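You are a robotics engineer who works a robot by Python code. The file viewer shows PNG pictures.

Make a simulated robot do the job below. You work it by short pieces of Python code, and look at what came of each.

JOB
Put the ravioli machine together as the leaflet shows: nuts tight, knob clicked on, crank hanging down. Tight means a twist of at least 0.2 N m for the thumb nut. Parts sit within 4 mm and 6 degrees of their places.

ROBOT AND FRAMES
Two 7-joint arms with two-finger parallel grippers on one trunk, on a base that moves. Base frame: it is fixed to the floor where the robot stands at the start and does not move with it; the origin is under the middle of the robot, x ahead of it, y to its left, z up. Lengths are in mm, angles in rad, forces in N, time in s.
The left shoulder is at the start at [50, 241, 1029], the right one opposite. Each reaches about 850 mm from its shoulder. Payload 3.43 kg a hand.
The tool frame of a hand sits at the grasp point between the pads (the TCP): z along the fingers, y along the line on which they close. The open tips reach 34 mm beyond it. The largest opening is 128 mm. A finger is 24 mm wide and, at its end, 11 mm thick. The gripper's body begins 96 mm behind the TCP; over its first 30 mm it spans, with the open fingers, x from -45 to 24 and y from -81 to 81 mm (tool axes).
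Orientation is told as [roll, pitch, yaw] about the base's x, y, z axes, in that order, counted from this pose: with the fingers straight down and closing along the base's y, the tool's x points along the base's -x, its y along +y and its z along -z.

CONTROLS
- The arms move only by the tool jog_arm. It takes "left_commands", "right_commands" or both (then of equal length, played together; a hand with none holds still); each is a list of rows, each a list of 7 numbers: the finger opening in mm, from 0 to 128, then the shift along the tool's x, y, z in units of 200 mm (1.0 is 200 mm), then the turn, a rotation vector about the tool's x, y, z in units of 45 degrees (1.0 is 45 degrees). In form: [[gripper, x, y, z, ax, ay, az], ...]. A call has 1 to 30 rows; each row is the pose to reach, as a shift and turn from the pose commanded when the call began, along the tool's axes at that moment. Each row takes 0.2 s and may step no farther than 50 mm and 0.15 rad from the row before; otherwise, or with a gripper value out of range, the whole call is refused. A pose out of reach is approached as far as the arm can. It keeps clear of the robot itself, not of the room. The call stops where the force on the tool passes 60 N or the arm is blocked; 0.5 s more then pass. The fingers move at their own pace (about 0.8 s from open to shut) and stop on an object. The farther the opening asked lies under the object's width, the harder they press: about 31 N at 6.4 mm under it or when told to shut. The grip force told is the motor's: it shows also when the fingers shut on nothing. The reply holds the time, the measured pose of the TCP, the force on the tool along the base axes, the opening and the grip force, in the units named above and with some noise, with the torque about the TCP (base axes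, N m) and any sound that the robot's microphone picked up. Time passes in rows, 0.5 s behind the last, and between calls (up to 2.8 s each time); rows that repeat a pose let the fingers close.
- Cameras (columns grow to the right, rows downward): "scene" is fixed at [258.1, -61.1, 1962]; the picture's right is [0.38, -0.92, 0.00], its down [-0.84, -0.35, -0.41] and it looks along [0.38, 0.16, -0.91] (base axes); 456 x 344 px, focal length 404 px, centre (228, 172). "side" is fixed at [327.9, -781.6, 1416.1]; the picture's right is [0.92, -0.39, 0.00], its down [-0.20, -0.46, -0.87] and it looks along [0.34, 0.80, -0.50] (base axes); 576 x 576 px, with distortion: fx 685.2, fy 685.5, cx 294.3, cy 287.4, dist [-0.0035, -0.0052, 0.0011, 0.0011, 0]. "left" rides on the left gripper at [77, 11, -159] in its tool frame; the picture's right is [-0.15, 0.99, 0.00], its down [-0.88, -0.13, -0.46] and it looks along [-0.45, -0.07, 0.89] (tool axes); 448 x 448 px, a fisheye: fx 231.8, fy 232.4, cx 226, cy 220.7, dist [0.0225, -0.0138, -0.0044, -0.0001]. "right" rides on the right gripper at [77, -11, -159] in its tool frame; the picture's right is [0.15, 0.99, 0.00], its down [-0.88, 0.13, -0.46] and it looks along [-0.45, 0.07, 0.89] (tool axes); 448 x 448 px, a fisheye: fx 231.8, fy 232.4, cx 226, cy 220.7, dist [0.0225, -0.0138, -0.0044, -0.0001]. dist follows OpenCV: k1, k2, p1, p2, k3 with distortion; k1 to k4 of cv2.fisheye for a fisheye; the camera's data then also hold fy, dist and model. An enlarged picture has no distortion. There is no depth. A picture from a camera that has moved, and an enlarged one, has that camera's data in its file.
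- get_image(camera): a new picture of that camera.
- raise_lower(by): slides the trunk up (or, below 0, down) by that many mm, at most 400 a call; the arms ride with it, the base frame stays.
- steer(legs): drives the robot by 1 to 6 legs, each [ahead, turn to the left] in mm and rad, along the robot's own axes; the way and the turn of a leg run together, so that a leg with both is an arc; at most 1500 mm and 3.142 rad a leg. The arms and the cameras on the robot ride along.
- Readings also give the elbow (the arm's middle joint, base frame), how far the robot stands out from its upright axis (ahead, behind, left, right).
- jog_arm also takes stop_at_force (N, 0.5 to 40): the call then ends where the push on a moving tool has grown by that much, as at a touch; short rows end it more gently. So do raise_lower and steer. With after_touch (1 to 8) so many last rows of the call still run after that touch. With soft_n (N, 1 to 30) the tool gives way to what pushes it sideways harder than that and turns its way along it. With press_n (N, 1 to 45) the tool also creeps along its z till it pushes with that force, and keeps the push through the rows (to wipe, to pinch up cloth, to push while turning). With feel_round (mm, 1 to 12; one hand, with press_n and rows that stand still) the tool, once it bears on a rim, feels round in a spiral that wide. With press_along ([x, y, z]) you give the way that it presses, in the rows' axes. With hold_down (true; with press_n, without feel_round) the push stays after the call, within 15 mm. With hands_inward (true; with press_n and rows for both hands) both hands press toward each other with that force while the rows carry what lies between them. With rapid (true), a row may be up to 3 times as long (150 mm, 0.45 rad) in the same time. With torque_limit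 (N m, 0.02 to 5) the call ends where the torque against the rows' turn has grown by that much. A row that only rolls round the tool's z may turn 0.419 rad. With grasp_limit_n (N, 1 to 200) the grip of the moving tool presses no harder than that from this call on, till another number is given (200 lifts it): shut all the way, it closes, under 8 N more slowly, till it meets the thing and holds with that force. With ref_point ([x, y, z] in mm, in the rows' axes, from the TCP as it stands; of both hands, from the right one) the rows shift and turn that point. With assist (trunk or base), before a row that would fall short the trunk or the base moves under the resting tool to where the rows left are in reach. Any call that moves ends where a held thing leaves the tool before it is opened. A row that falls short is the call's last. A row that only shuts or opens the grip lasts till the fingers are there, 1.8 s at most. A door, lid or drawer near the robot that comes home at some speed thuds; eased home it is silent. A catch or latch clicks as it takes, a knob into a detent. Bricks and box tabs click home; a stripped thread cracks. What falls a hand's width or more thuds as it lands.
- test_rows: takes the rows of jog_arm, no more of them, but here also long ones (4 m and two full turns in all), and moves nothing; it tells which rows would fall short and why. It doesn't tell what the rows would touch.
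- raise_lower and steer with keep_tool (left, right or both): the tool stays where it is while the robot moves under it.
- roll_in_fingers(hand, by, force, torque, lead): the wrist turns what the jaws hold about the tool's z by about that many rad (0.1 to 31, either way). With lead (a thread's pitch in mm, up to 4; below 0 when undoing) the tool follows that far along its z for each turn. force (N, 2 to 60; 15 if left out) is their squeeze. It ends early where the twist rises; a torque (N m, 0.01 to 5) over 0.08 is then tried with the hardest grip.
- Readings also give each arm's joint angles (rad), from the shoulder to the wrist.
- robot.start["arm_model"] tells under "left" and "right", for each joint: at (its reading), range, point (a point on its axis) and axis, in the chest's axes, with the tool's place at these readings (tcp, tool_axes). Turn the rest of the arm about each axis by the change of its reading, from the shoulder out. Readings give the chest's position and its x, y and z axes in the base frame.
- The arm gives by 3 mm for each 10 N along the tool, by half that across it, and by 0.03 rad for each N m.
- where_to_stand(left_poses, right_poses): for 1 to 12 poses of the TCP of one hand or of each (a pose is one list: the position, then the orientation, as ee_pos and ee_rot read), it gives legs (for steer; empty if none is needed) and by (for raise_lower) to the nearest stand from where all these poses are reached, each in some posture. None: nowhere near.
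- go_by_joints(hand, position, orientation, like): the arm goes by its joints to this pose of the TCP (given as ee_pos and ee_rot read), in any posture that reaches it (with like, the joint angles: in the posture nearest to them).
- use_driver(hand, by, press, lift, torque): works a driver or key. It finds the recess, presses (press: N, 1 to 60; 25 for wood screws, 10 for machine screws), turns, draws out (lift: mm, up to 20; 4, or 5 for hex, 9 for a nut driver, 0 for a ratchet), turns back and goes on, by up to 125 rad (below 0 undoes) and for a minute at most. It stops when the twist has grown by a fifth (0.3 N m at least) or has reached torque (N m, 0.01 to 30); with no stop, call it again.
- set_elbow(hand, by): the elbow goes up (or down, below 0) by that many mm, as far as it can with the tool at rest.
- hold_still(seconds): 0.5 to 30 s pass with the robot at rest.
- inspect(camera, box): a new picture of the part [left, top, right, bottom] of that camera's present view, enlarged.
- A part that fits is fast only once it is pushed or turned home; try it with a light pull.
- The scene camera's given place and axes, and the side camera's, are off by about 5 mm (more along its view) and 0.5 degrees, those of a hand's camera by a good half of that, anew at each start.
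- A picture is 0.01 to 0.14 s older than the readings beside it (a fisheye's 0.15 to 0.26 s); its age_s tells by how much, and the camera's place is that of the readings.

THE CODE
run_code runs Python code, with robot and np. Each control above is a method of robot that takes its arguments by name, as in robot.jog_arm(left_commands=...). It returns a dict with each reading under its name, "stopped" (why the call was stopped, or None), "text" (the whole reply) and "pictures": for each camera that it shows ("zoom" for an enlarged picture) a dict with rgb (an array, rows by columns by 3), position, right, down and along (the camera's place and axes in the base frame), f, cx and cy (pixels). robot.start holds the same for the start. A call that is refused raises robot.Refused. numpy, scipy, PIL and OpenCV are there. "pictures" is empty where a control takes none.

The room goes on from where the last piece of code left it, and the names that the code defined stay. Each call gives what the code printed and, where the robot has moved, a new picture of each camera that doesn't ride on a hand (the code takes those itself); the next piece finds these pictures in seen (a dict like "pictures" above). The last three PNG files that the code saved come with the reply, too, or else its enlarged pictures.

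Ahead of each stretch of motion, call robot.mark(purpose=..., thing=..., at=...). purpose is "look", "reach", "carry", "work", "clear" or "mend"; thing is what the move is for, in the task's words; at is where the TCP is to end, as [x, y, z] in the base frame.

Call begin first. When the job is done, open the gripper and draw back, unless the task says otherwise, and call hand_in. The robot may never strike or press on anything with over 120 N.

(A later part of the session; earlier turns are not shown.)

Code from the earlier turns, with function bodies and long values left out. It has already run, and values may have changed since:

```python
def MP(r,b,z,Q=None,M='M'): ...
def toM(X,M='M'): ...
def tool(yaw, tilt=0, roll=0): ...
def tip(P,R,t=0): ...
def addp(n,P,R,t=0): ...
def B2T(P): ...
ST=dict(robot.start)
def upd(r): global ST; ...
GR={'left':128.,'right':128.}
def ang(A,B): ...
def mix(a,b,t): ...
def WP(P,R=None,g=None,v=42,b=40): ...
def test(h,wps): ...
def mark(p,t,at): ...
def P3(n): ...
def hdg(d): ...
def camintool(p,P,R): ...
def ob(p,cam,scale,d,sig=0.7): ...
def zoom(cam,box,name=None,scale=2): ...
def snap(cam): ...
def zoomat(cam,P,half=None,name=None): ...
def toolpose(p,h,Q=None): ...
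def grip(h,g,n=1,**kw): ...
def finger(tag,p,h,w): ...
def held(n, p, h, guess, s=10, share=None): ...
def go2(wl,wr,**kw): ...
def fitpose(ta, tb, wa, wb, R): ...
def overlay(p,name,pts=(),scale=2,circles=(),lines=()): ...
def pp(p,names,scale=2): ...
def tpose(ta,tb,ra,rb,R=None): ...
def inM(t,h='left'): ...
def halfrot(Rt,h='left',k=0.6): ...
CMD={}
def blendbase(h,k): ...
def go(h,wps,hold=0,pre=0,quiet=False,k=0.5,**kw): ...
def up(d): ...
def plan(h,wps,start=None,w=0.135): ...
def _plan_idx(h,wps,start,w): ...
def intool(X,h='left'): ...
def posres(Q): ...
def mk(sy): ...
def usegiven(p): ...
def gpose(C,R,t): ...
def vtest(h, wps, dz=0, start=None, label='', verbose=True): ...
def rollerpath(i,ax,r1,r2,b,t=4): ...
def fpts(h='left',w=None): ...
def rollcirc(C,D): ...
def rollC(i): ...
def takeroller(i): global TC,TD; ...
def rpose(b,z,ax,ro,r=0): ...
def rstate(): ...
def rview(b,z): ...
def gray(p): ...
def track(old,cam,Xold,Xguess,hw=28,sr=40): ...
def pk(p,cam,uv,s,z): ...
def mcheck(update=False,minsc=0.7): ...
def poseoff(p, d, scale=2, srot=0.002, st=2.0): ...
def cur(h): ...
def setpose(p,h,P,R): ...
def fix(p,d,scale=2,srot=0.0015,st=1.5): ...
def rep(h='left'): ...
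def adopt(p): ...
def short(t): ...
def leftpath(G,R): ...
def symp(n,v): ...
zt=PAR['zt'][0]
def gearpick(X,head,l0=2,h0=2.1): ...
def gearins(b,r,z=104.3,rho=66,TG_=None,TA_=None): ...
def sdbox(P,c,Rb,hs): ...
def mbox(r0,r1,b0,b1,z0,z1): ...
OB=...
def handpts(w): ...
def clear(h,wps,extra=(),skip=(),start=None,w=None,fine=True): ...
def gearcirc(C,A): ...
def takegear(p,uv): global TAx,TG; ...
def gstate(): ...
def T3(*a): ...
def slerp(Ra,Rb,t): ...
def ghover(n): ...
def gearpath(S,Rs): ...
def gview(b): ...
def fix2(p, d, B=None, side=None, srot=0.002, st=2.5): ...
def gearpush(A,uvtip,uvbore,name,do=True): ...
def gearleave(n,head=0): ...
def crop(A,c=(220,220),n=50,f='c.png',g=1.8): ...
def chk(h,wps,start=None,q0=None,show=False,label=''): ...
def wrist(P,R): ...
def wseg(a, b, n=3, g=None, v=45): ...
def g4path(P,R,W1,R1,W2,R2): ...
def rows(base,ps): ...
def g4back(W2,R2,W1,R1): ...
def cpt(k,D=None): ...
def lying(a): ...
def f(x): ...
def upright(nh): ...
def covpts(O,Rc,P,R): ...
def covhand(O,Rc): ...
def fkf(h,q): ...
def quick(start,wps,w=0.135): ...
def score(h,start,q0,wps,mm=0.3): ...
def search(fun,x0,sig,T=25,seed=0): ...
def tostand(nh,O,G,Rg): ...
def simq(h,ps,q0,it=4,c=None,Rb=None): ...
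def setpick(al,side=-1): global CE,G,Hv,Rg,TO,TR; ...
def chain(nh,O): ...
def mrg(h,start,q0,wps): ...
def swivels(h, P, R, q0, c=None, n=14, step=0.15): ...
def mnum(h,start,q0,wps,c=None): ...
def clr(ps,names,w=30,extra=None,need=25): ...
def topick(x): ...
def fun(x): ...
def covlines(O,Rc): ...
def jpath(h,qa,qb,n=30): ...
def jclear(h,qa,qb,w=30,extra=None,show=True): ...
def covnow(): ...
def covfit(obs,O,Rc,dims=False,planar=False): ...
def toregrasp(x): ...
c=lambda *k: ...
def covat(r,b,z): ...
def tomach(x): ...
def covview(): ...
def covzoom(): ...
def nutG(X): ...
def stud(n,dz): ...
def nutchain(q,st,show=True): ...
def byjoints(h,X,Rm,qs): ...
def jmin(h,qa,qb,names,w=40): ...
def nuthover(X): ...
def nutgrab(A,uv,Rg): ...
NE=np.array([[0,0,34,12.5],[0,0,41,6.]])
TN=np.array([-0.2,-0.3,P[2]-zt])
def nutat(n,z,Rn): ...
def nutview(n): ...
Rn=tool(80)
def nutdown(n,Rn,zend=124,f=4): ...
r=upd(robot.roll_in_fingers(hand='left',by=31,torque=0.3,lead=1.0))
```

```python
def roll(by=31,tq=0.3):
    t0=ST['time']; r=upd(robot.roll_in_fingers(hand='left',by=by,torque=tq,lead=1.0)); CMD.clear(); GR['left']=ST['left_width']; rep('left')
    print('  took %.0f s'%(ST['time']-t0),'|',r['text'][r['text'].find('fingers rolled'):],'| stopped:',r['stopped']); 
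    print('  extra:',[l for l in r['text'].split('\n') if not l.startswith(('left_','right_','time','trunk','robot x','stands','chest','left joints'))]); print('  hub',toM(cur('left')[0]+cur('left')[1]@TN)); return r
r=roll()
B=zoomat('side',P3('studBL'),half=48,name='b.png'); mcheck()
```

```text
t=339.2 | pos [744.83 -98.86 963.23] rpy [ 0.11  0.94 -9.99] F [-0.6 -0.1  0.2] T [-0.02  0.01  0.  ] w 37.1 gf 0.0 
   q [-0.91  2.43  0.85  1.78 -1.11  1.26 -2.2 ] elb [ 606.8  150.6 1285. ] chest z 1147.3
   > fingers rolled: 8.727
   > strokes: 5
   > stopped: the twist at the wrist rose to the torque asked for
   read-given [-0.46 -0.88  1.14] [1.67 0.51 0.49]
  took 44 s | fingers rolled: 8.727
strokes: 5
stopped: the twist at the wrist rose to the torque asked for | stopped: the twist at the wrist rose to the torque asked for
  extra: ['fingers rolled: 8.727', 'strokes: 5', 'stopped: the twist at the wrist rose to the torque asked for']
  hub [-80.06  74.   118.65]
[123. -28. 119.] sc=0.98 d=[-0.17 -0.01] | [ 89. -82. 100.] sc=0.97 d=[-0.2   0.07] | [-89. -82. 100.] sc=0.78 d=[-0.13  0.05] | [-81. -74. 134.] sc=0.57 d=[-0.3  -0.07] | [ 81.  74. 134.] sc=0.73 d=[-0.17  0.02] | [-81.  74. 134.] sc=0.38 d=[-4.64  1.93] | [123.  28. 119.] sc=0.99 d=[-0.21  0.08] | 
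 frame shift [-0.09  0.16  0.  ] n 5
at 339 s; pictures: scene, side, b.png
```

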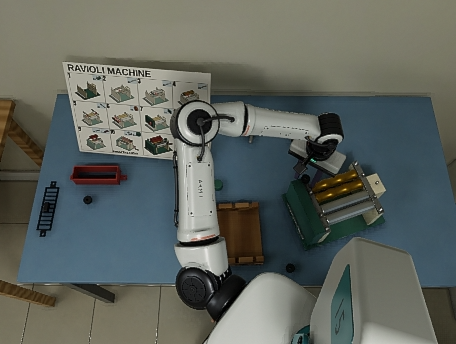

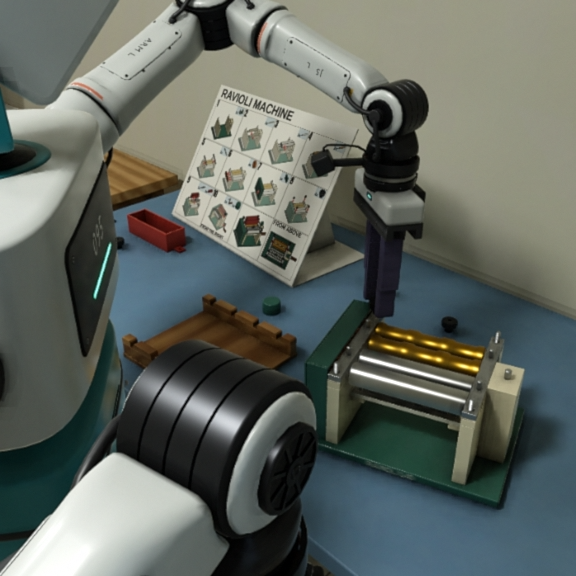

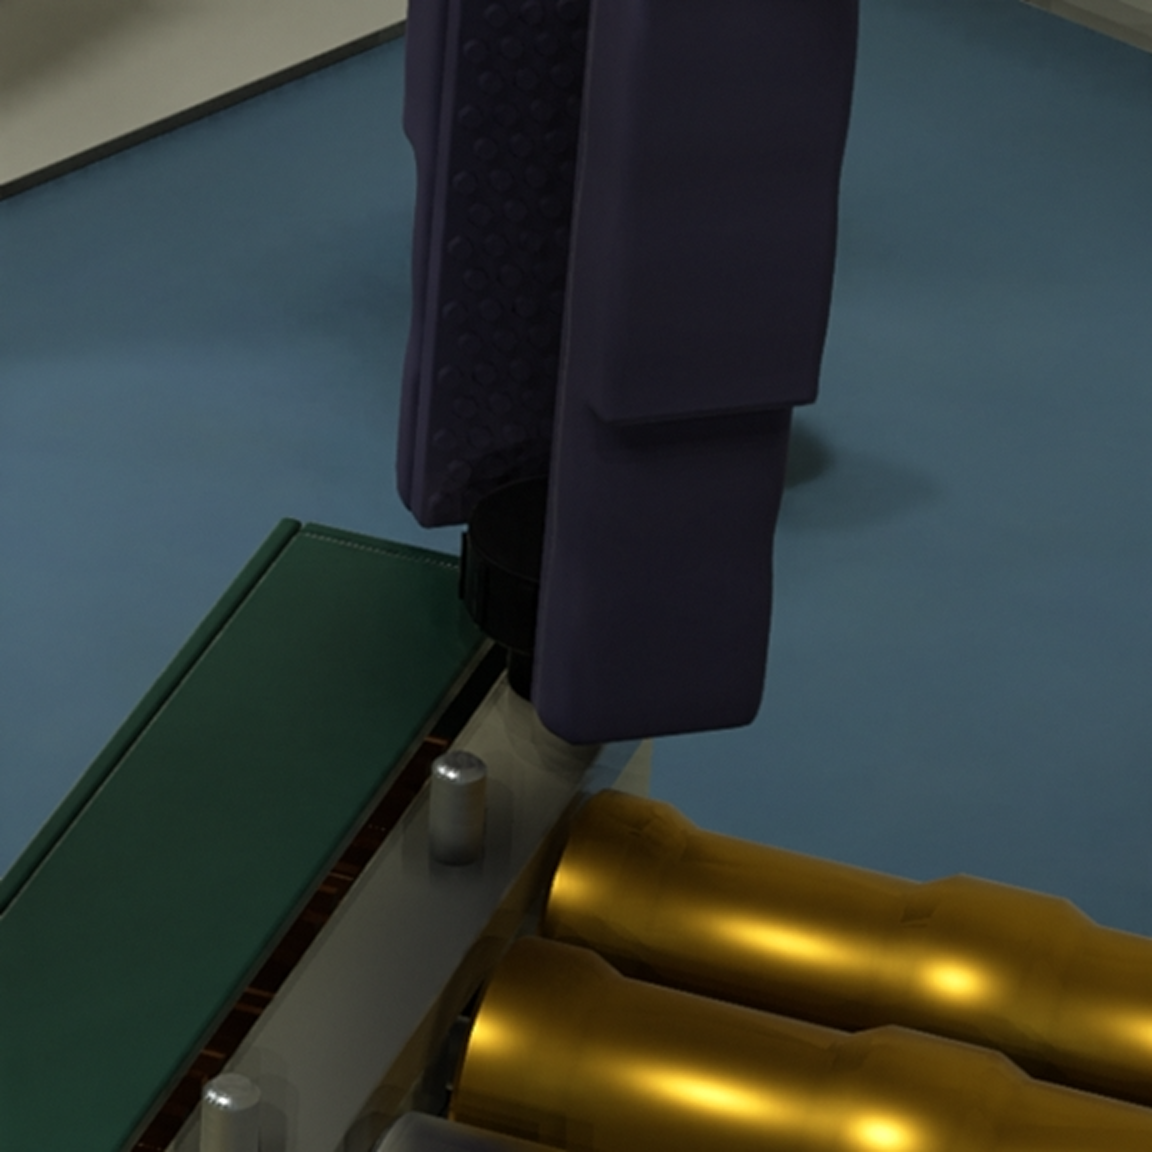

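```python
P,R=cur('left'); q0=np.array(ST['left_joint angles']); GC=nutG(P3('nutC'))
def outC(yaw):
    Rg=tool(yaw); R1=tool(-10+(yaw+10)*.4); R2=tool(-10+(yaw+10)*.85)
    return [WP(P+up(24),R,g=40,v=20,b=14),WP([690,120,950],R1,v=45,b=120),WP([560,350,915],R2,v=45,b=120),WP(GC+up(45),Rg,v=42,b=15),WP(GC+up(20),Rg,v=20)]
def backC(x,n='FR'):
    yaw=x[0]; S=nutat(n,141,tool(x[7])); R1=tool(x[4],x[5],x[6])
    return [WP(GC+up(45),tool(yaw),v=30,b=25),WP([560,350,900],slerp(tool(yaw),R1,.55),v=45,b=100),WP(x[1:4],R1,v=45,b=100),WP(MP(-70,20,165+46),slerp(R1,tool(x[7]),.6),v=45,b=80),WP(S+up(14),tool(x[7]),v=35,b=10),WP(S,tool(x[7]),v=10)]
for yaw in (100,130,160):
    s,qC=mrg('left',(P,R),q0,outC(yaw)+[WP(GC,tool(yaw))]); print(yaw,s)
    for x in ([yaw,680,120,900,yaw-20,0,0,60],[yaw,680,120,900,yaw+40,0,0,60],[yaw,690,120,880,110,0,20,60],[yaw,690,120,880,110,0,-20,60],[yaw,690,120,880,110,-20,0,60],[yaw,690,120,880,110,20,0,60]):
        print('    ',x,mrg('left',(GC,tool(yaw)),qC,backC(np.array(x,float)))[0])
```

```text
100 17 rows j6 0.00 err 0 dq 0.26 q [-1.   0.8  1.4  1.4 -2.   1.8 -2. ] elb [ 263.  300. 1025.]
     [100, 680, 120, 900, 80, 0, 0, 60] 20 rows j1 0.00 err 83 dq 0.32 q [-1.2  2.6  1.3  1.7 -1.2  1.3 -0.7] elb [ 642.  101. 1252.]
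     [100, 680, 120, 900, 140, 0, 0, 60] 21 rows j1 0.00 err 83 dq 0.24 q [-1.2  2.6  1.3  1.7 -1.2  1.3 -0.7] elb [ 642.  101. 1252.]
     [100, 690, 120, 880, 110, 0, 20, 60] 21 rows j6 0.00 err 0 dq 0.44 q [ 1.5  0.1 -1.2  1.2 -1.8  1.9 -0.7] elb [ 660.  -42. 1132.]
     [100, 690, 120, 880, 110, 0, -20, 60] 21 rows j1 0.00 err 83 dq 0.23 q [-1.2  2.6  1.3  1.7 -1.2  1.3 -0.7] elb [ 642.  101. 1252.]
     [100, 690, 120, 880, 110, -20, 0, 60] 21 rows j1 0.00 err 83 dq 0.40 q [-1.2  2.6  1.3  1.7 -1.2  1.3 -0.7] elb [ 642.  101. 1252.]
     [100, 690, 120, 880, 110, 20, 0, 60] 21 rows j1 0.00 err 83 dq 0.30 q [-1.2  2.6  1.3  1.7 -1.2  1.3 -0.7] elb [ 642.  101. 1252.]
130 20 rows j6 0.00 err 0 dq 0.23 q [-1.   0.8  1.4  1.4 -2.1  1.8 -1.5] elb [ 264.  299. 1023.]
     [130, 680, 120, 900, 110, 0, 0, 60] 20 rows j1 0.00 err 83 dq 0.32 q [-1.2  2.6  1.3  1.7 -1.2  1.3 -0.7] elb [ 642.  101. 1252.]
     [130, 680, 120, 900, 170, 0, 0, 60] 24 rows j1 0.00 err 83 dq 0.24 q [-1.2  2.6  1.3  1.7 -1.2  1.3 -0.7] elb [ 642.  101. 1252.]
     [130, 690, 120, 880, 110, 0, 20, 60] 21 rows j1 0.00 err 83 dq 0.37 q [-1.2  2.6  1.3  1.7 -1.2  1.3 -0.7] elb [ 642.  101. 1252.]
     [130, 690, 120, 880, 110, 0, -20, 60] 21 rows j1 0.00 err 83 dq 0.23 q [-1.2  2.6  1.3  1.7 -1.2  1.3 -0.7] elb [ 642.  101. 1252.]
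     [130, 690, 120, 880, 110, -20, 0, 60] 21 rows j1 0.00 err 83 dq 0.40 q [-1.2  2.6  1.3  1.7 -1.2  1.3 -0.7] elb [ 642.  101. 1252.]
     [130, 690, 120, 880, 110, 20, 0, 60] 21 rows j1 0.00 err 83 dq 0.27 q [-1.2  2.6  1.3  1.7 -1.2  1.3 -0.7] elb [ 642.  101. 1252.]
160 23 rows j6 0.00 err 0 dq 0.22 q [-0.9  0.8  1.4  1.4 -2.1  1.8 -1. ] elb [ 265.  298. 1021.]
     [160, 680, 120, 900, 140, 0, 0, 60] 21 rows j1 0.00 err 83 dq 0.22 q [-1.2  2.6  1.3  1.7 -1.2  1.3 -0.7] elb [ 642.  101. 1252.]
     [160, 680, 120, 900, 200, 0, 0, 60] 28 rows j1 0.00 err 83 dq 0.25 q [-1.2  2.6  1.3  1.7 -1.2  1.3 -0.7] elb [ 642.  101. 1252.]
     [160, 690, 120, 880, 110, 0, 20, 60] 21 rows j1 0.00 err 83 dq 0.31 q [-1.2  2.6  1.3  1.7 -1.2  1.3 -0.7] elb [ 642.  101. 1252.]
     [160, 690, 120, 880, 110, 0, -20, 60] 21 rows j1 0.00 err 83 dq 0.24 q [-1.2  2.6  1.3  1.7 -1.2  1.3 -0.7] elb [ 642.  101. 1252.]
     [160, 690, 120, 880, 110, -20, 0, 60] 21 rows j1 0.00 err 83 dq 0.37 q [-1.2  2.6  1.3  1.7 -1.2  1.3 -0.7] elb [ 642.  101. 1252.]
     [160, 690, 120, 880, 110, 20, 0, 60] 21 rows j1 0.00 err 83 dq 0.24 q [-1.2  2.6  1.3  1.7 -1.2  1.3 -0.7] elb [ 642.  101. 1252.]
at 339 s; pictures: none, as the robot has not moved
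```

```python
def outC(x):
    Rg=tool(x[6]); R1=tool(*x[3:6])
    return [WP(P+up(24),R,g=40,v=20,b=14),WP(x[:3],R1,v=45,b=120),WP([x[7],x[8],x[9]],slerp(R1,Rg,.6),v=45,b=120),WP(GC+up(45),Rg,v=42,b=15),WP(GC+up(20),Rg,v=20)]
def fun(x):
    w=outC(x); s,Q=score('left',(P,R),q0,w+[WP(GC,tool(x[6]))],mm=0.12)
    sing=abs(Q[:,1]-1.57).min(); wr=abs(Q[:,5]).min()
    return s+40*max(0,1.35-Q[-1][0])+60*max(0,.3-sing)+60*max(0,.5-wr)+(50 if Q[-1][1]<1.57 else 0)+clr(quick((P,R),w)[2:],['leaflet','hopper','rack','cover'],need=25)+.03*(abs(x[4])+abs(x[5]))+8*max(0,abs(Q[-1][6])-1.8)
x=search(fun,[700,130,1040,40,0,0,120,560,350,990],[25,30,25,15,8,8,15,25,25,25],T=40)
wo=outC(x); clear('left',wo); qC=chk('left',wo+[WP(GC,tool(x[6]))],show=True); t=test('left',wo+[WP(GC,tool(x[6]))])
for y in ([x[6],680,120,920,100,0,0,60],[x[6],690,100,950,100,0,0,60]): print(mrg('left',(GC,tool(x[6])),qC,backC(np.array(y,float)))[0])
```

```text
search 936 evals, best 24.6 [ 693.8  171.6 1000.5   24.6   23.8  -43.7  109.6  577.4  398.5 1118.9]
  clearance {'frame': (19.7, 0.0, (-6, -25, 28)), 'table': (32.6, 0.98, (-6, 26, 28)), 'hopper': (23.0, 0.98, (-6, -26, 28)), 'cover': (13.8, 0.0, (6, 25, 28)), 'barL': (7.4, 0.0, (6, -25, 28))}
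 24 rows; joint margins [0.26 0.13 0.78 0.32 1.19 0.05 0.8 ] err 0.1 max dq 0.32 q_end [ 1.36  2.27 -1.79  1.45 -1.38  1.21 -1.8 ] elb [ 260.  323. 1182.] links {}
    [-0.9   2.43  0.86  1.77 -1.1   1.28 -2.2 ] [ 606.  152. 1290.] [ 749. -100. 1210.]
    [-0.7   2.37  0.69  1.96 -1.26  1.45 -1.99] [ 573.  179. 1315.] [ 709.  -71. 1217.]
    [-0.53  2.29  0.44  2.14 -1.49  1.63 -1.77] [ 543.  211. 1320.] [ 678.  -24. 1190.]
    [-0.01  2.    0.02  2.19 -1.65  1.89 -1.71] [ 463.  292. 1278.] [ 664.   78. 1212.]
    [ 0.67  2.09 -0.54  2.03 -1.58  1.89 -1.8 ] [ 367.  315. 1273.] [ 644.  196. 1277.]
    [ 0.9   2.24 -0.84  1.82 -1.48  1.77 -1.84] [ 306.  311. 1271.] [ 606.  315. 1297.]
    [ 1.1   2.31 -1.25  1.68 -1.43  1.55 -1.79] [ 267.  312. 1242.] [ 550.  414. 1228.]
    [ 1.3   2.31 -1.65  1.48 -1.36  1.31 -1.8 ] [ 253.  318. 1198.] [ 489.  490. 1126.]
24 rows: every row is in reach
20 rows j6 0.04 err 0 dq 0.20 q [ 1.5  0.1 -1.3  1.2 -1.7  1.9 -0.7] elb [ 661.  -39. 1142.]
20 rows j6 0.02 err 0 dq 0.20 q [ 1.5  0.1 -1.2  1.2 -1.7  1.9 -0.7] elb [ 660.  -40. 1137.]
at 339 s; pictures: scene, side
```

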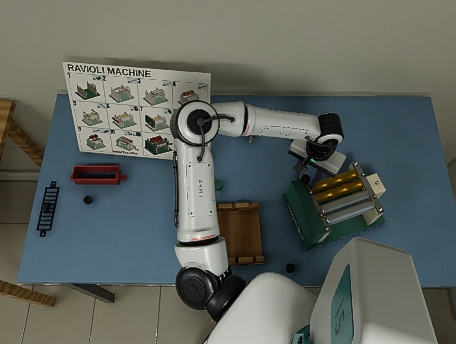

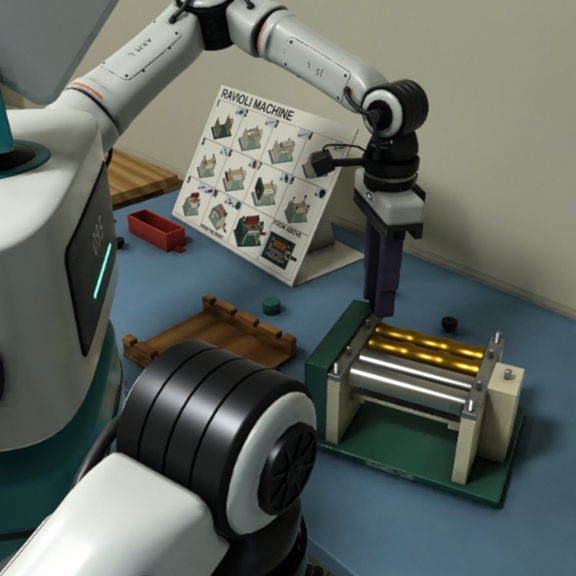

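```python
xA=x.copy()
for z1,z2,y1 in [(1060,1060,40),(1090,1090,30),(1110,1090,20),(1080,1120,10),(1120,1120,40)]:
  for X1 in [(690,110),(680,150),(720,120)]:
    x=np.array([*X1,z1,y1,0,0,110,570,380,z2],float); w=outC(x); s,Q=score('left',(P,R),q0,w+[WP(GC,tool(x[6]))],mm=0.12)
    print(z1,z2,y1,X1,'%.1f'%s,Q[-1],'sing %.2f'%abs(Q[:,1]-1.57).min(),'j6max %.2f'%Q[:,5].max())
```

```text
1060 1060 40 (690, 110) 43.6 [ 1.27  2.26 -1.79  1.45 -1.3   1.16 -1.81] sing 0.03 j6max 2.01
1060 1060 40 (680, 150) 128.9 [-1.06  0.77  1.41  1.45 -1.95  1.72 -1.84] sing 0.03 j6max 2.01
1060 1060 40 (720, 120) 126.9 [-1.06  0.77  1.41  1.45 -1.95  1.72 -1.84] sing 0.05 j6max 2.01
1090 1090 30 (690, 110) 153.1 [-1.06  0.77  1.41  1.45 -1.96  1.73 -1.84] sing 0.01 j6max 2.01
1090 1090 30 (680, 150) 159.1 [-1.06  0.77  1.41  1.45 -1.96  1.73 -1.84] sing 0.01 j6max 2.01
1090 1090 30 (720, 120) 127.6 [-1.06  0.77  1.41  1.45 -1.96  1.73 -1.84] sing 0.00 j6max 2.01
1110 1090 20 (690, 110) 46.3 [ 1.36  2.27 -1.79  1.45 -1.38  1.22 -1.79] sing 0.02 j6max 2.01
1110 1090 20 (680, 150) 46.9 [ 1.39  2.28 -1.79  1.45 -1.4   1.24 -1.79] sing 0.14 j6max 2.01
1110 1090 20 (720, 120) 48.7 [ 1.36  2.27 -1.79  1.45 -1.38  1.21 -1.79] sing 0.07 j6max 2.01
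1080 1120 10 (690, 110) 161.4 [-1.05  0.77  1.41  1.45 -1.97  1.73 -1.84] sing 0.01 j6max 2.01
1080 1120 10 (680, 150) 172.5 [-1.05  0.77  1.41  1.45 -1.97  1.73 -1.84] sing 0.01 j6max 2.01
1080 1120 10 (720, 120) 46.1 [ 1.36  2.27 -1.79  1.45 -1.38  1.22 -1.79] sing 0.06 j6max 2.01
1120 1120 40 (690, 110) 54.1 [ 1.48  2.29 -1.79  1.45 -1.47  1.3  -1.78] sing 0.22 j6max 2.01
1120 1120 40 (680, 150) 52.0 [ 1.47  2.29 -1.79  1.45 -1.46  1.29 -1.78] sing 0.21 j6max 2.01
1120 1120 40 (720, 120) 54.9 [ 1.48  2.29 -1.79  1.45 -1.47  1.3  -1.78] sing 0.21 j6max 2.01
at 339 s; pictures: none, as the robot has not moved
```

```python
def fun(x):
    w=outC(x); s,Q=score('left',(P,R),q0,w+[WP(GC,tool(x[6]))],mm=0.12)
    sing=abs(Q[:,1]-1.57).min(); wr=abs(Q[:,5]).min()
    return s+40*max(0,1.2-Q[-1][0])+80*max(0,.33-sing)+60*max(0,.5-wr)+(50 if Q[-1][1]<1.57 else 0)+clr(quick((P,R),w)[2:],['leaflet','hopper','rack','cover'],need=25)+.15*np.hypot(x[4],x[5])+8*max(0,abs(Q[-1][6])-1.8)+.02*max(x[2],x[9])
x=search(fun,xA,[20,25,20,12,6,6,10,20,20,20],T=50)
wo=outC(x); clear('left',wo); qC=chk('left',wo+[WP(GC,tool(x[6]))],show=True); t=test('left',wo+[WP(GC,tool(x[6]))])
```

```text
search 1492 evals, best 48.7 [ 672.9  160.2  969.6   19.    13.2  -38.4  111.5  634.8  396.7 1067.5]
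  clearance {'frame': (19.7, 0.0, (-6, -25, 28)), 'table': (32.6, 0.98, (-6, 26, 28)), 'hopper': (23.2, 0.98, (-6, -26, 28)), 'cover': (13.8, 0.0, (6, 25, 28)), 'barL': (7.4, 0.0, (6, -25, 28))}
 23 rows; joint margins [0.26 0.13 0.78 0.35 1.19 0.07 0.8 ] err 0.1 max dq 0.34 q_end [ 1.2   2.25 -1.79  1.45 -1.25  1.11 -1.79] elb [ 273.  323. 1208.] links {}
    [-0.9   2.43  0.86  1.77 -1.1   1.28 -2.2 ] [ 606.  152. 1290.] [ 749. -100. 1210.]
    [-0.7   2.33  0.67  1.99 -1.26  1.45 -1.97] [ 572.  189. 1308.] [ 707.  -59. 1206.]
    [-0.49  2.16  0.38  2.16 -1.49  1.64 -1.77] [ 531.  241. 1297.] [ 679.    8. 1179.]
    [ 0.21  1.83 -0.17  2.09 -1.67  1.94 -1.77] [ 451.  316. 1226.] [ 681.  123. 1205.]
    [ 0.62  2.03 -0.62  1.86 -1.54  1.78 -1.82] [ 385.  319. 1260.] [ 676.  243. 1251.]
    [ 0.81  2.16 -0.94  1.67 -1.42  1.62 -1.81] [ 337.  317. 1265.] [ 635.  355. 1251.]
    [ 1.01  2.27 -1.38  1.59 -1.31  1.36 -1.77] [ 286.  315. 1249.] [ 550.  443. 1182.]
    [ 1.18  2.27 -1.72  1.46 -1.24  1.16 -1.79] [ 268.  320. 1216.] [ 487.  492. 1101.]
23 rows: every row is in reach
at 339 s; pictures: scene, side
```

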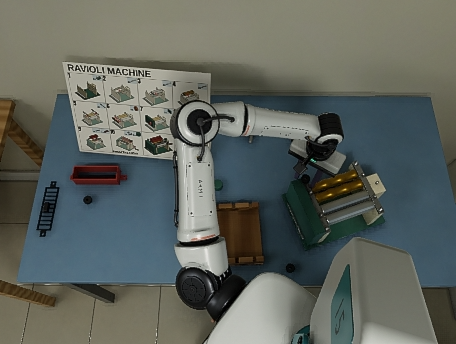

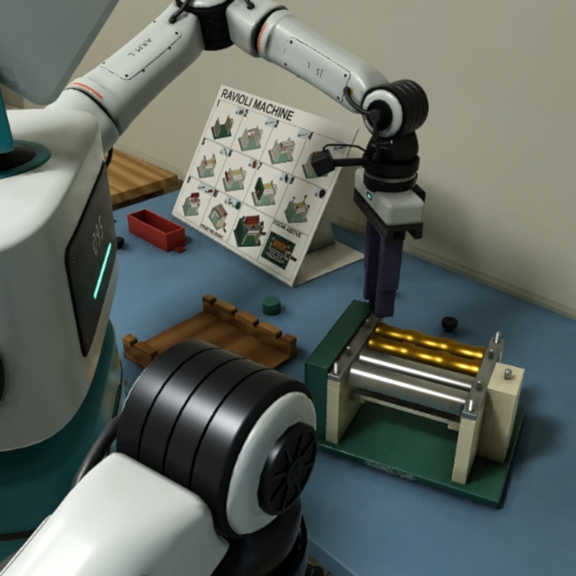

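```python
x=xA; wo=outC(x); wo[0]['g']=42; Rg=tool(x[6])
mark('reach','second thumb nut',GC)
r=go('left',wo,hold=1); A=nuthover(P3('nutC'))
B=zoomat('side',P3('studBL'),half=48,name='b.png')
```

```text
t=344.6 | pos [487.83 493.48 866.62] rpy [ -0.04   0.14 109.58] F [-0.2  0.  -0.6] T [-0.02  0.01  0.01] w 42.1 gf 0.1 
   q [ 1.18  2.27 -1.72  1.44 -1.24  1.16 -1.84] elb [ 272.8  322.3 1217.1] chest z 1147.7
   read-given [-1.06 -1.37  0.16] [-1.09  0.63  2.16]
   err [0.93 1.61 1.57] [-0.12 -0.08 -0.04]
pred [443.82 468.07]
at 345 s; pictures: scene, side, a.png, b.png
```

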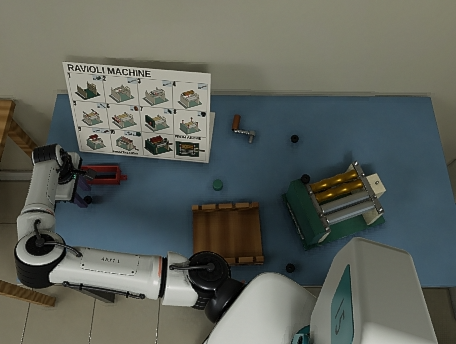

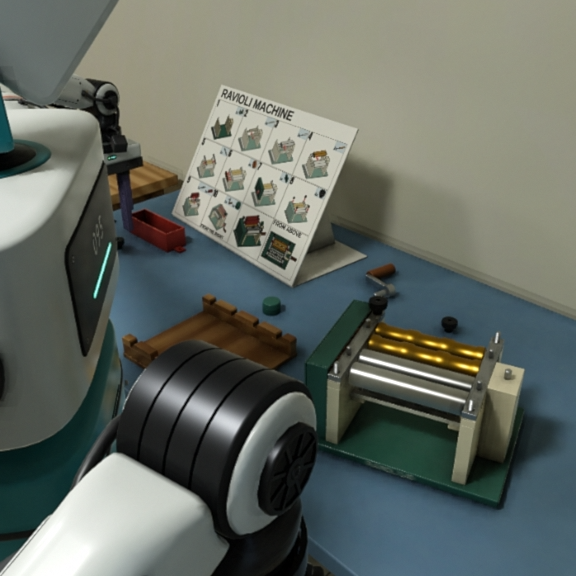

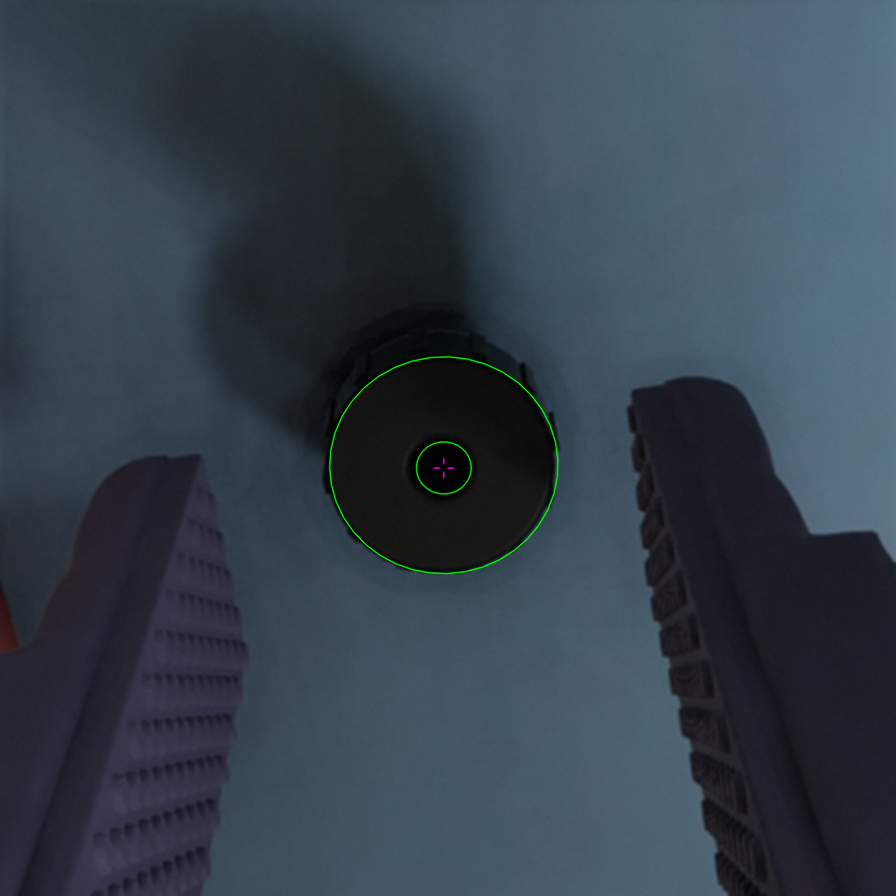

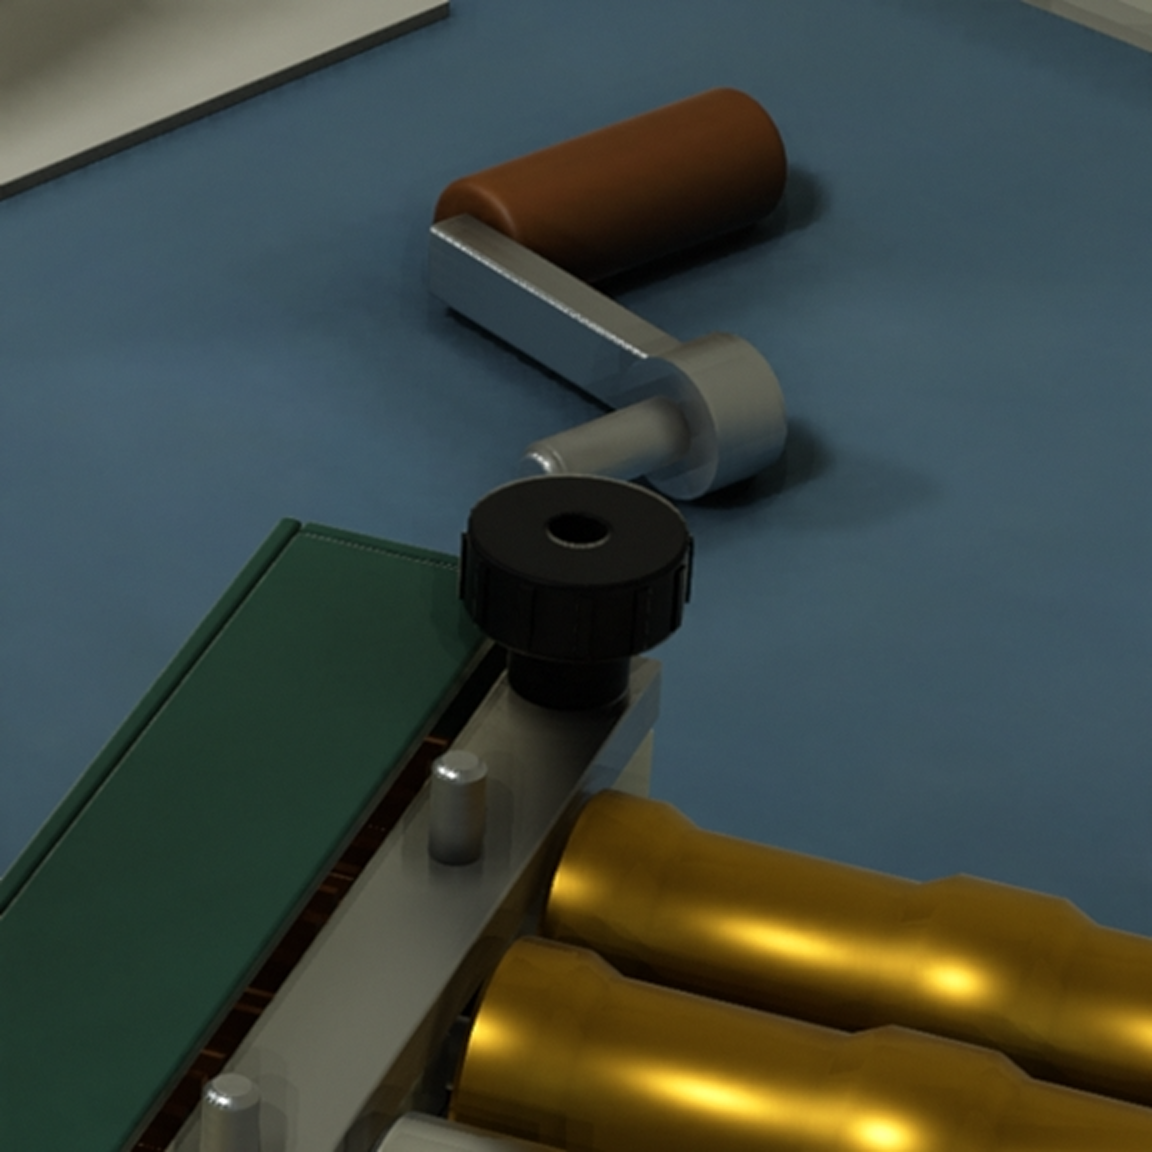

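```python
A,B=nutgrab(A,(442,468),Rg)
P,R=cur('left'); q0=np.array(ST['left_joint angles']); TN=np.array([-0.1,-0.3,P[2]-zt]); OB['nutBL']=mbox(-94,-68,61,87,119,139)
def backC(x,n,yaw):
    Rn=tool(yaw); S=nutat(n,141,Rn)
    return [WP(P+up(40),R,v=30,b=25),WP([x[3],x[4],x[5]],slerp(R,Rn,.3),v=45,b=120),WP(x[:3],slerp(R,Rn,.6),v=45,b=100),WP(S+up(22)+[15,70,0],Rn,v=45,b=40),WP(S+up(12),Rn,v=30,b=8),WP(S,Rn,v=10)]
for x in ([670,100,930,570,330,905],[660,90,950,560,320,915],[660,100,900,560,320,890],[640,110,930,540,320,900]):
  for yaw in (75,110):
    w=backC(x,'FL',yaw); s,Q=score('left',(P,R),q0,w,mm=.15); i=abs(Q[:,1]-1.57).argmin(); print(x,yaw,'%.1f'%s,Q[-1],'at crossing',Q[i][:3])
```

```text
[487.09 491.9  818.3 ]
t=345.6 | pos [486.53 491.81 844.09] rpy [ -0.02   0.07 109.51] F [ 0.7  0.  -0.3] T [-0.01  0.    0.01] w 42.1 gf 0.0 
   q [ 1.2   2.24 -1.79  1.44 -1.24  1.11 -1.84] elb [ 275.5  319.6 1208.7] chest z 1147.7
   read-given [-0.25 -1.63 -1.18] [-2.65 -0.42  1.01]
   err [-0.57 -0.09 -0.97] [-0.06 -0.04 -0.11]
t=346.4 | pos [486.92 491.52 843.53] rpy [ -0.01  -0.5  109.51] F [ 0.5 -0.1  0. ] T [0.02 0.   0.02] w 23.9 gf 26.8 
   q [ 1.19  2.24 -1.79  1.45 -1.25  1.1  -1.82] elb [ 275.6  319.8 1209.5] chest z 1147.7
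   read-given [-0.84 -1.45  0.14] [-3.17  0.84 -0.41]
axis at [451.47 461.08]
[670, 100, 930, 570, 330, 905] 75 49.8 [ 1.39  0.52 -1.12  2.   -1.57  1.96 -0.08] at crossing [ 0.9   1.58 -0.84]
[670, 100, 930, 570, 330, 905] 110 51.2 [ 1.39  0.52 -1.12  2.   -1.57  1.96  0.53] at crossing [ 0.86  1.58 -0.8 ]
[660, 90, 950, 560, 320, 915] 75 51.2 [ 1.39  0.52 -1.12  2.   -1.57  1.96 -0.08] at crossing [ 0.85  1.57 -0.71]
[660, 90, 950, 560, 320, 915] 110 49.4 [ 1.4   0.52 -1.13  2.   -1.56  1.95  0.53] at crossing [ 0.8   1.57 -0.65]
[660, 100, 900, 560, 320, 890] 75 42.7 [ 1.4   0.53 -1.13  2.   -1.56  1.95 -0.08] at crossing [ 0.93  1.61 -0.98]
[660, 100, 900, 560, 320, 890] 110 44.2 [ 1.4   0.52 -1.13  2.   -1.56  1.95  0.53] at crossing [ 0.89  1.61 -0.95]
[640, 110, 930, 540, 320, 900] 75 49.5 [ 1.39  0.52 -1.12  2.   -1.57  1.96 -0.08] at crossing [ 0.9   1.55 -0.78]
[640, 110, 930, 540, 320, 900] 110 51.0 [ 1.39  0.52 -1.12  2.   -1.57  1.96  0.53] at crossing [ 0.85  1.55 -0.72]
at 346 s; pictures: scene, side, a.png, b.png
```

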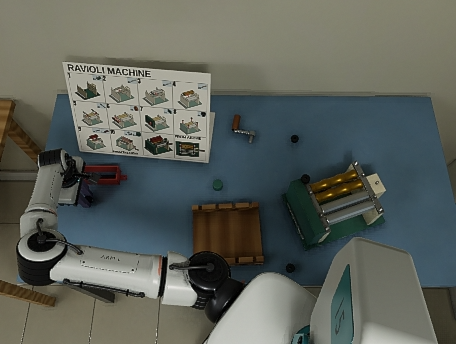

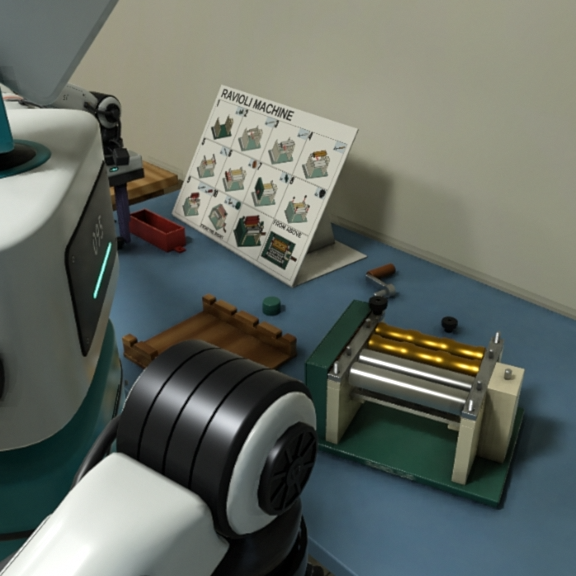

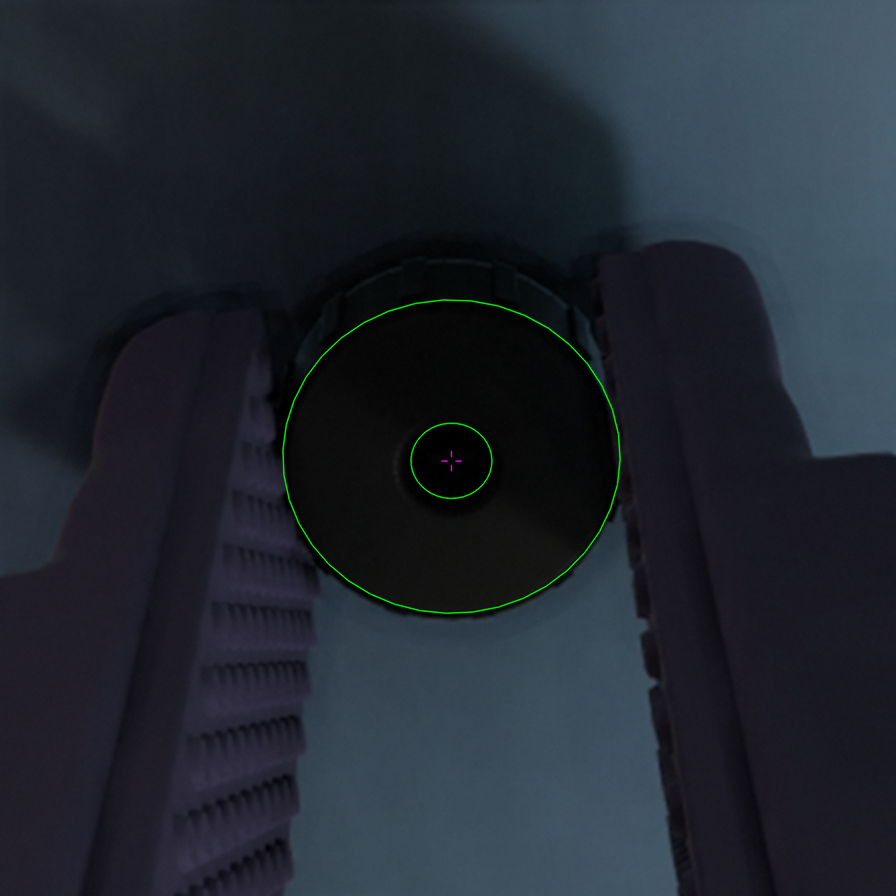

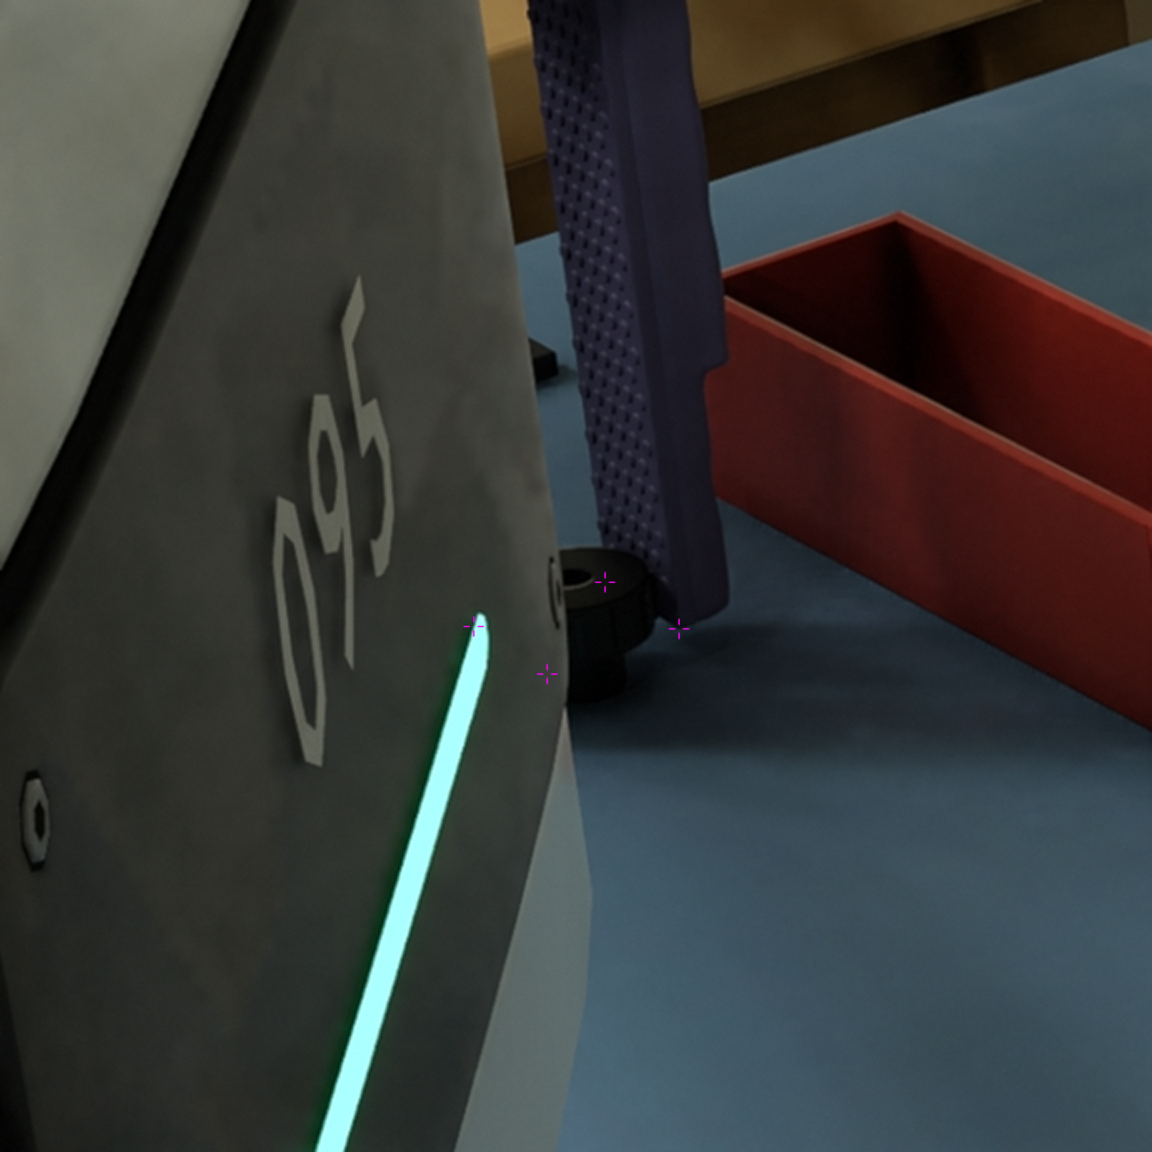

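```python
Rn=tool(75); w=backC([660,100,900,560,320,890],'FL',75); S=w[-1]['P']
clear('left',w,extra=NE,w=24); chk('left',w); t=test('left',w+[WP(S-up(22),Rn)])
GB=nutG(P3('nutB')); GD_=nutG(P3('nutD'))
for yaw in (20,60,110):
    vtest('left',w+[WP(S+up(20),Rn),WP(GB+up(150),tool(yaw)),WP(GB+up(70),tool(yaw)),WP(GB,tool(yaw)),WP(GB+up(160),tool(yaw)),WP(nutat('FR',150,Rn),Rn),WP(nutat('FR',118,Rn),Rn),WP(nutat('FR',160,Rn),Rn),WP(GD_+up(150),Rn),WP(GD_,Rn),WP(GD_+up(160),Rn),WP(nutat('BR',160,Rn),Rn),WP(nutat('BR',118,Rn),Rn)],label=str(yaw))
```

```text
clearance {'frame': (20.1, 0.98, (0, 0, 41)), 'rack': (28.6, 0.43, (6, 18, 28)), 'table': (6.2, 0.0, (0, 0, 41)), 'hopper': (31.1, 0.0, (-6, -18, 28)), 'cover': (14.1, 0.98, (0, 0, 41)), 'barL': (5.1, 0.98, (0, 0, 41))}
 21 rows; joint margins [1.56 0.24 0.82 0.26 1.29 0.   1.18] err 0.1 max dq 0.17 q_end [ 1.39  0.52 -1.12  2.   -1.57  1.97 -0.08] elb [ 662.   80. 1105.] links {}
21 rows: every row is in reach
20 dz 0 : every row is in reach
60 dz 0 : every row is in reach
110 dz 0 : every row is in reach
at 346 s; pictures: scene, side
```

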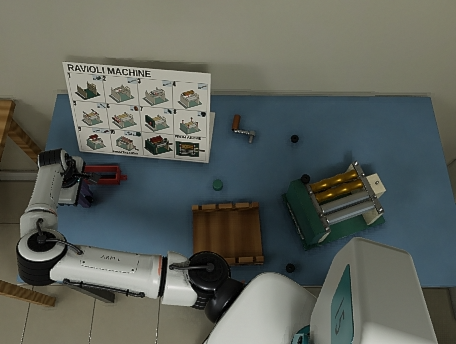

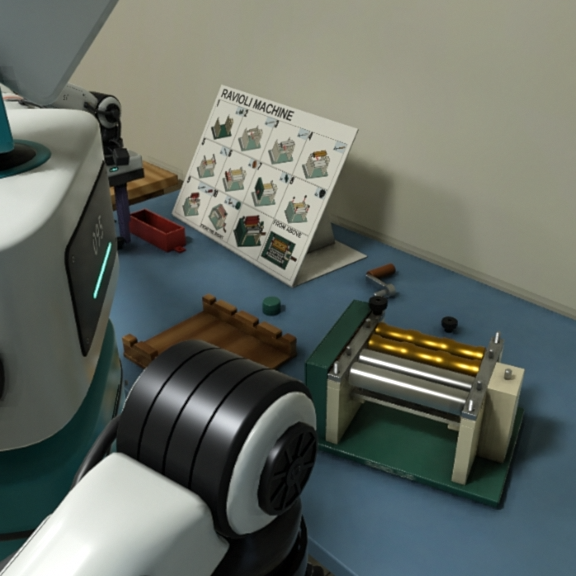

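```python
mark('carry','second thumb nut',S-up(18)); r=go('left',w,hold=1); A,B,C=nutview('FL'); print([l for l in ST['text'].split('\n') if 'allow' in l])
```

```text
t=351.1 | pos [ 632.04 -196.69  985.95] rpy [-0.19  0.19 75.01] F [-0.4 -0.8  0.5] T [ 0.02 -0.02  0.06] w 23.9 gf 27.2 
   q [ 1.64  0.59 -1.39  2.   -1.43  1.74 -0.1 ] elb [ 660.6   98.  1166.3] chest z 1146.4
   read-given [ 0.12 -1.01 -0.31] [-1.7  -2.12 -0.37]
   err [-0.22 -0.74  1.42] [-0.23 -0.14  0.01]
hub [-80.49 -74.58 142.42] stud [-81.11 -73.89 133.45]
hand [(450, 457), (339, 680), (178, 1012), (450, 422)] nut top (448, 531)
side hub (579, 544) stud (573, 612) scene hub (572, 420) stud (555, 432)
["left joints allow a turn about the tool's z of: [2.793, -3.142]"]
at 351 s; pictures: scene, side, a.png, b.png, c.png
```

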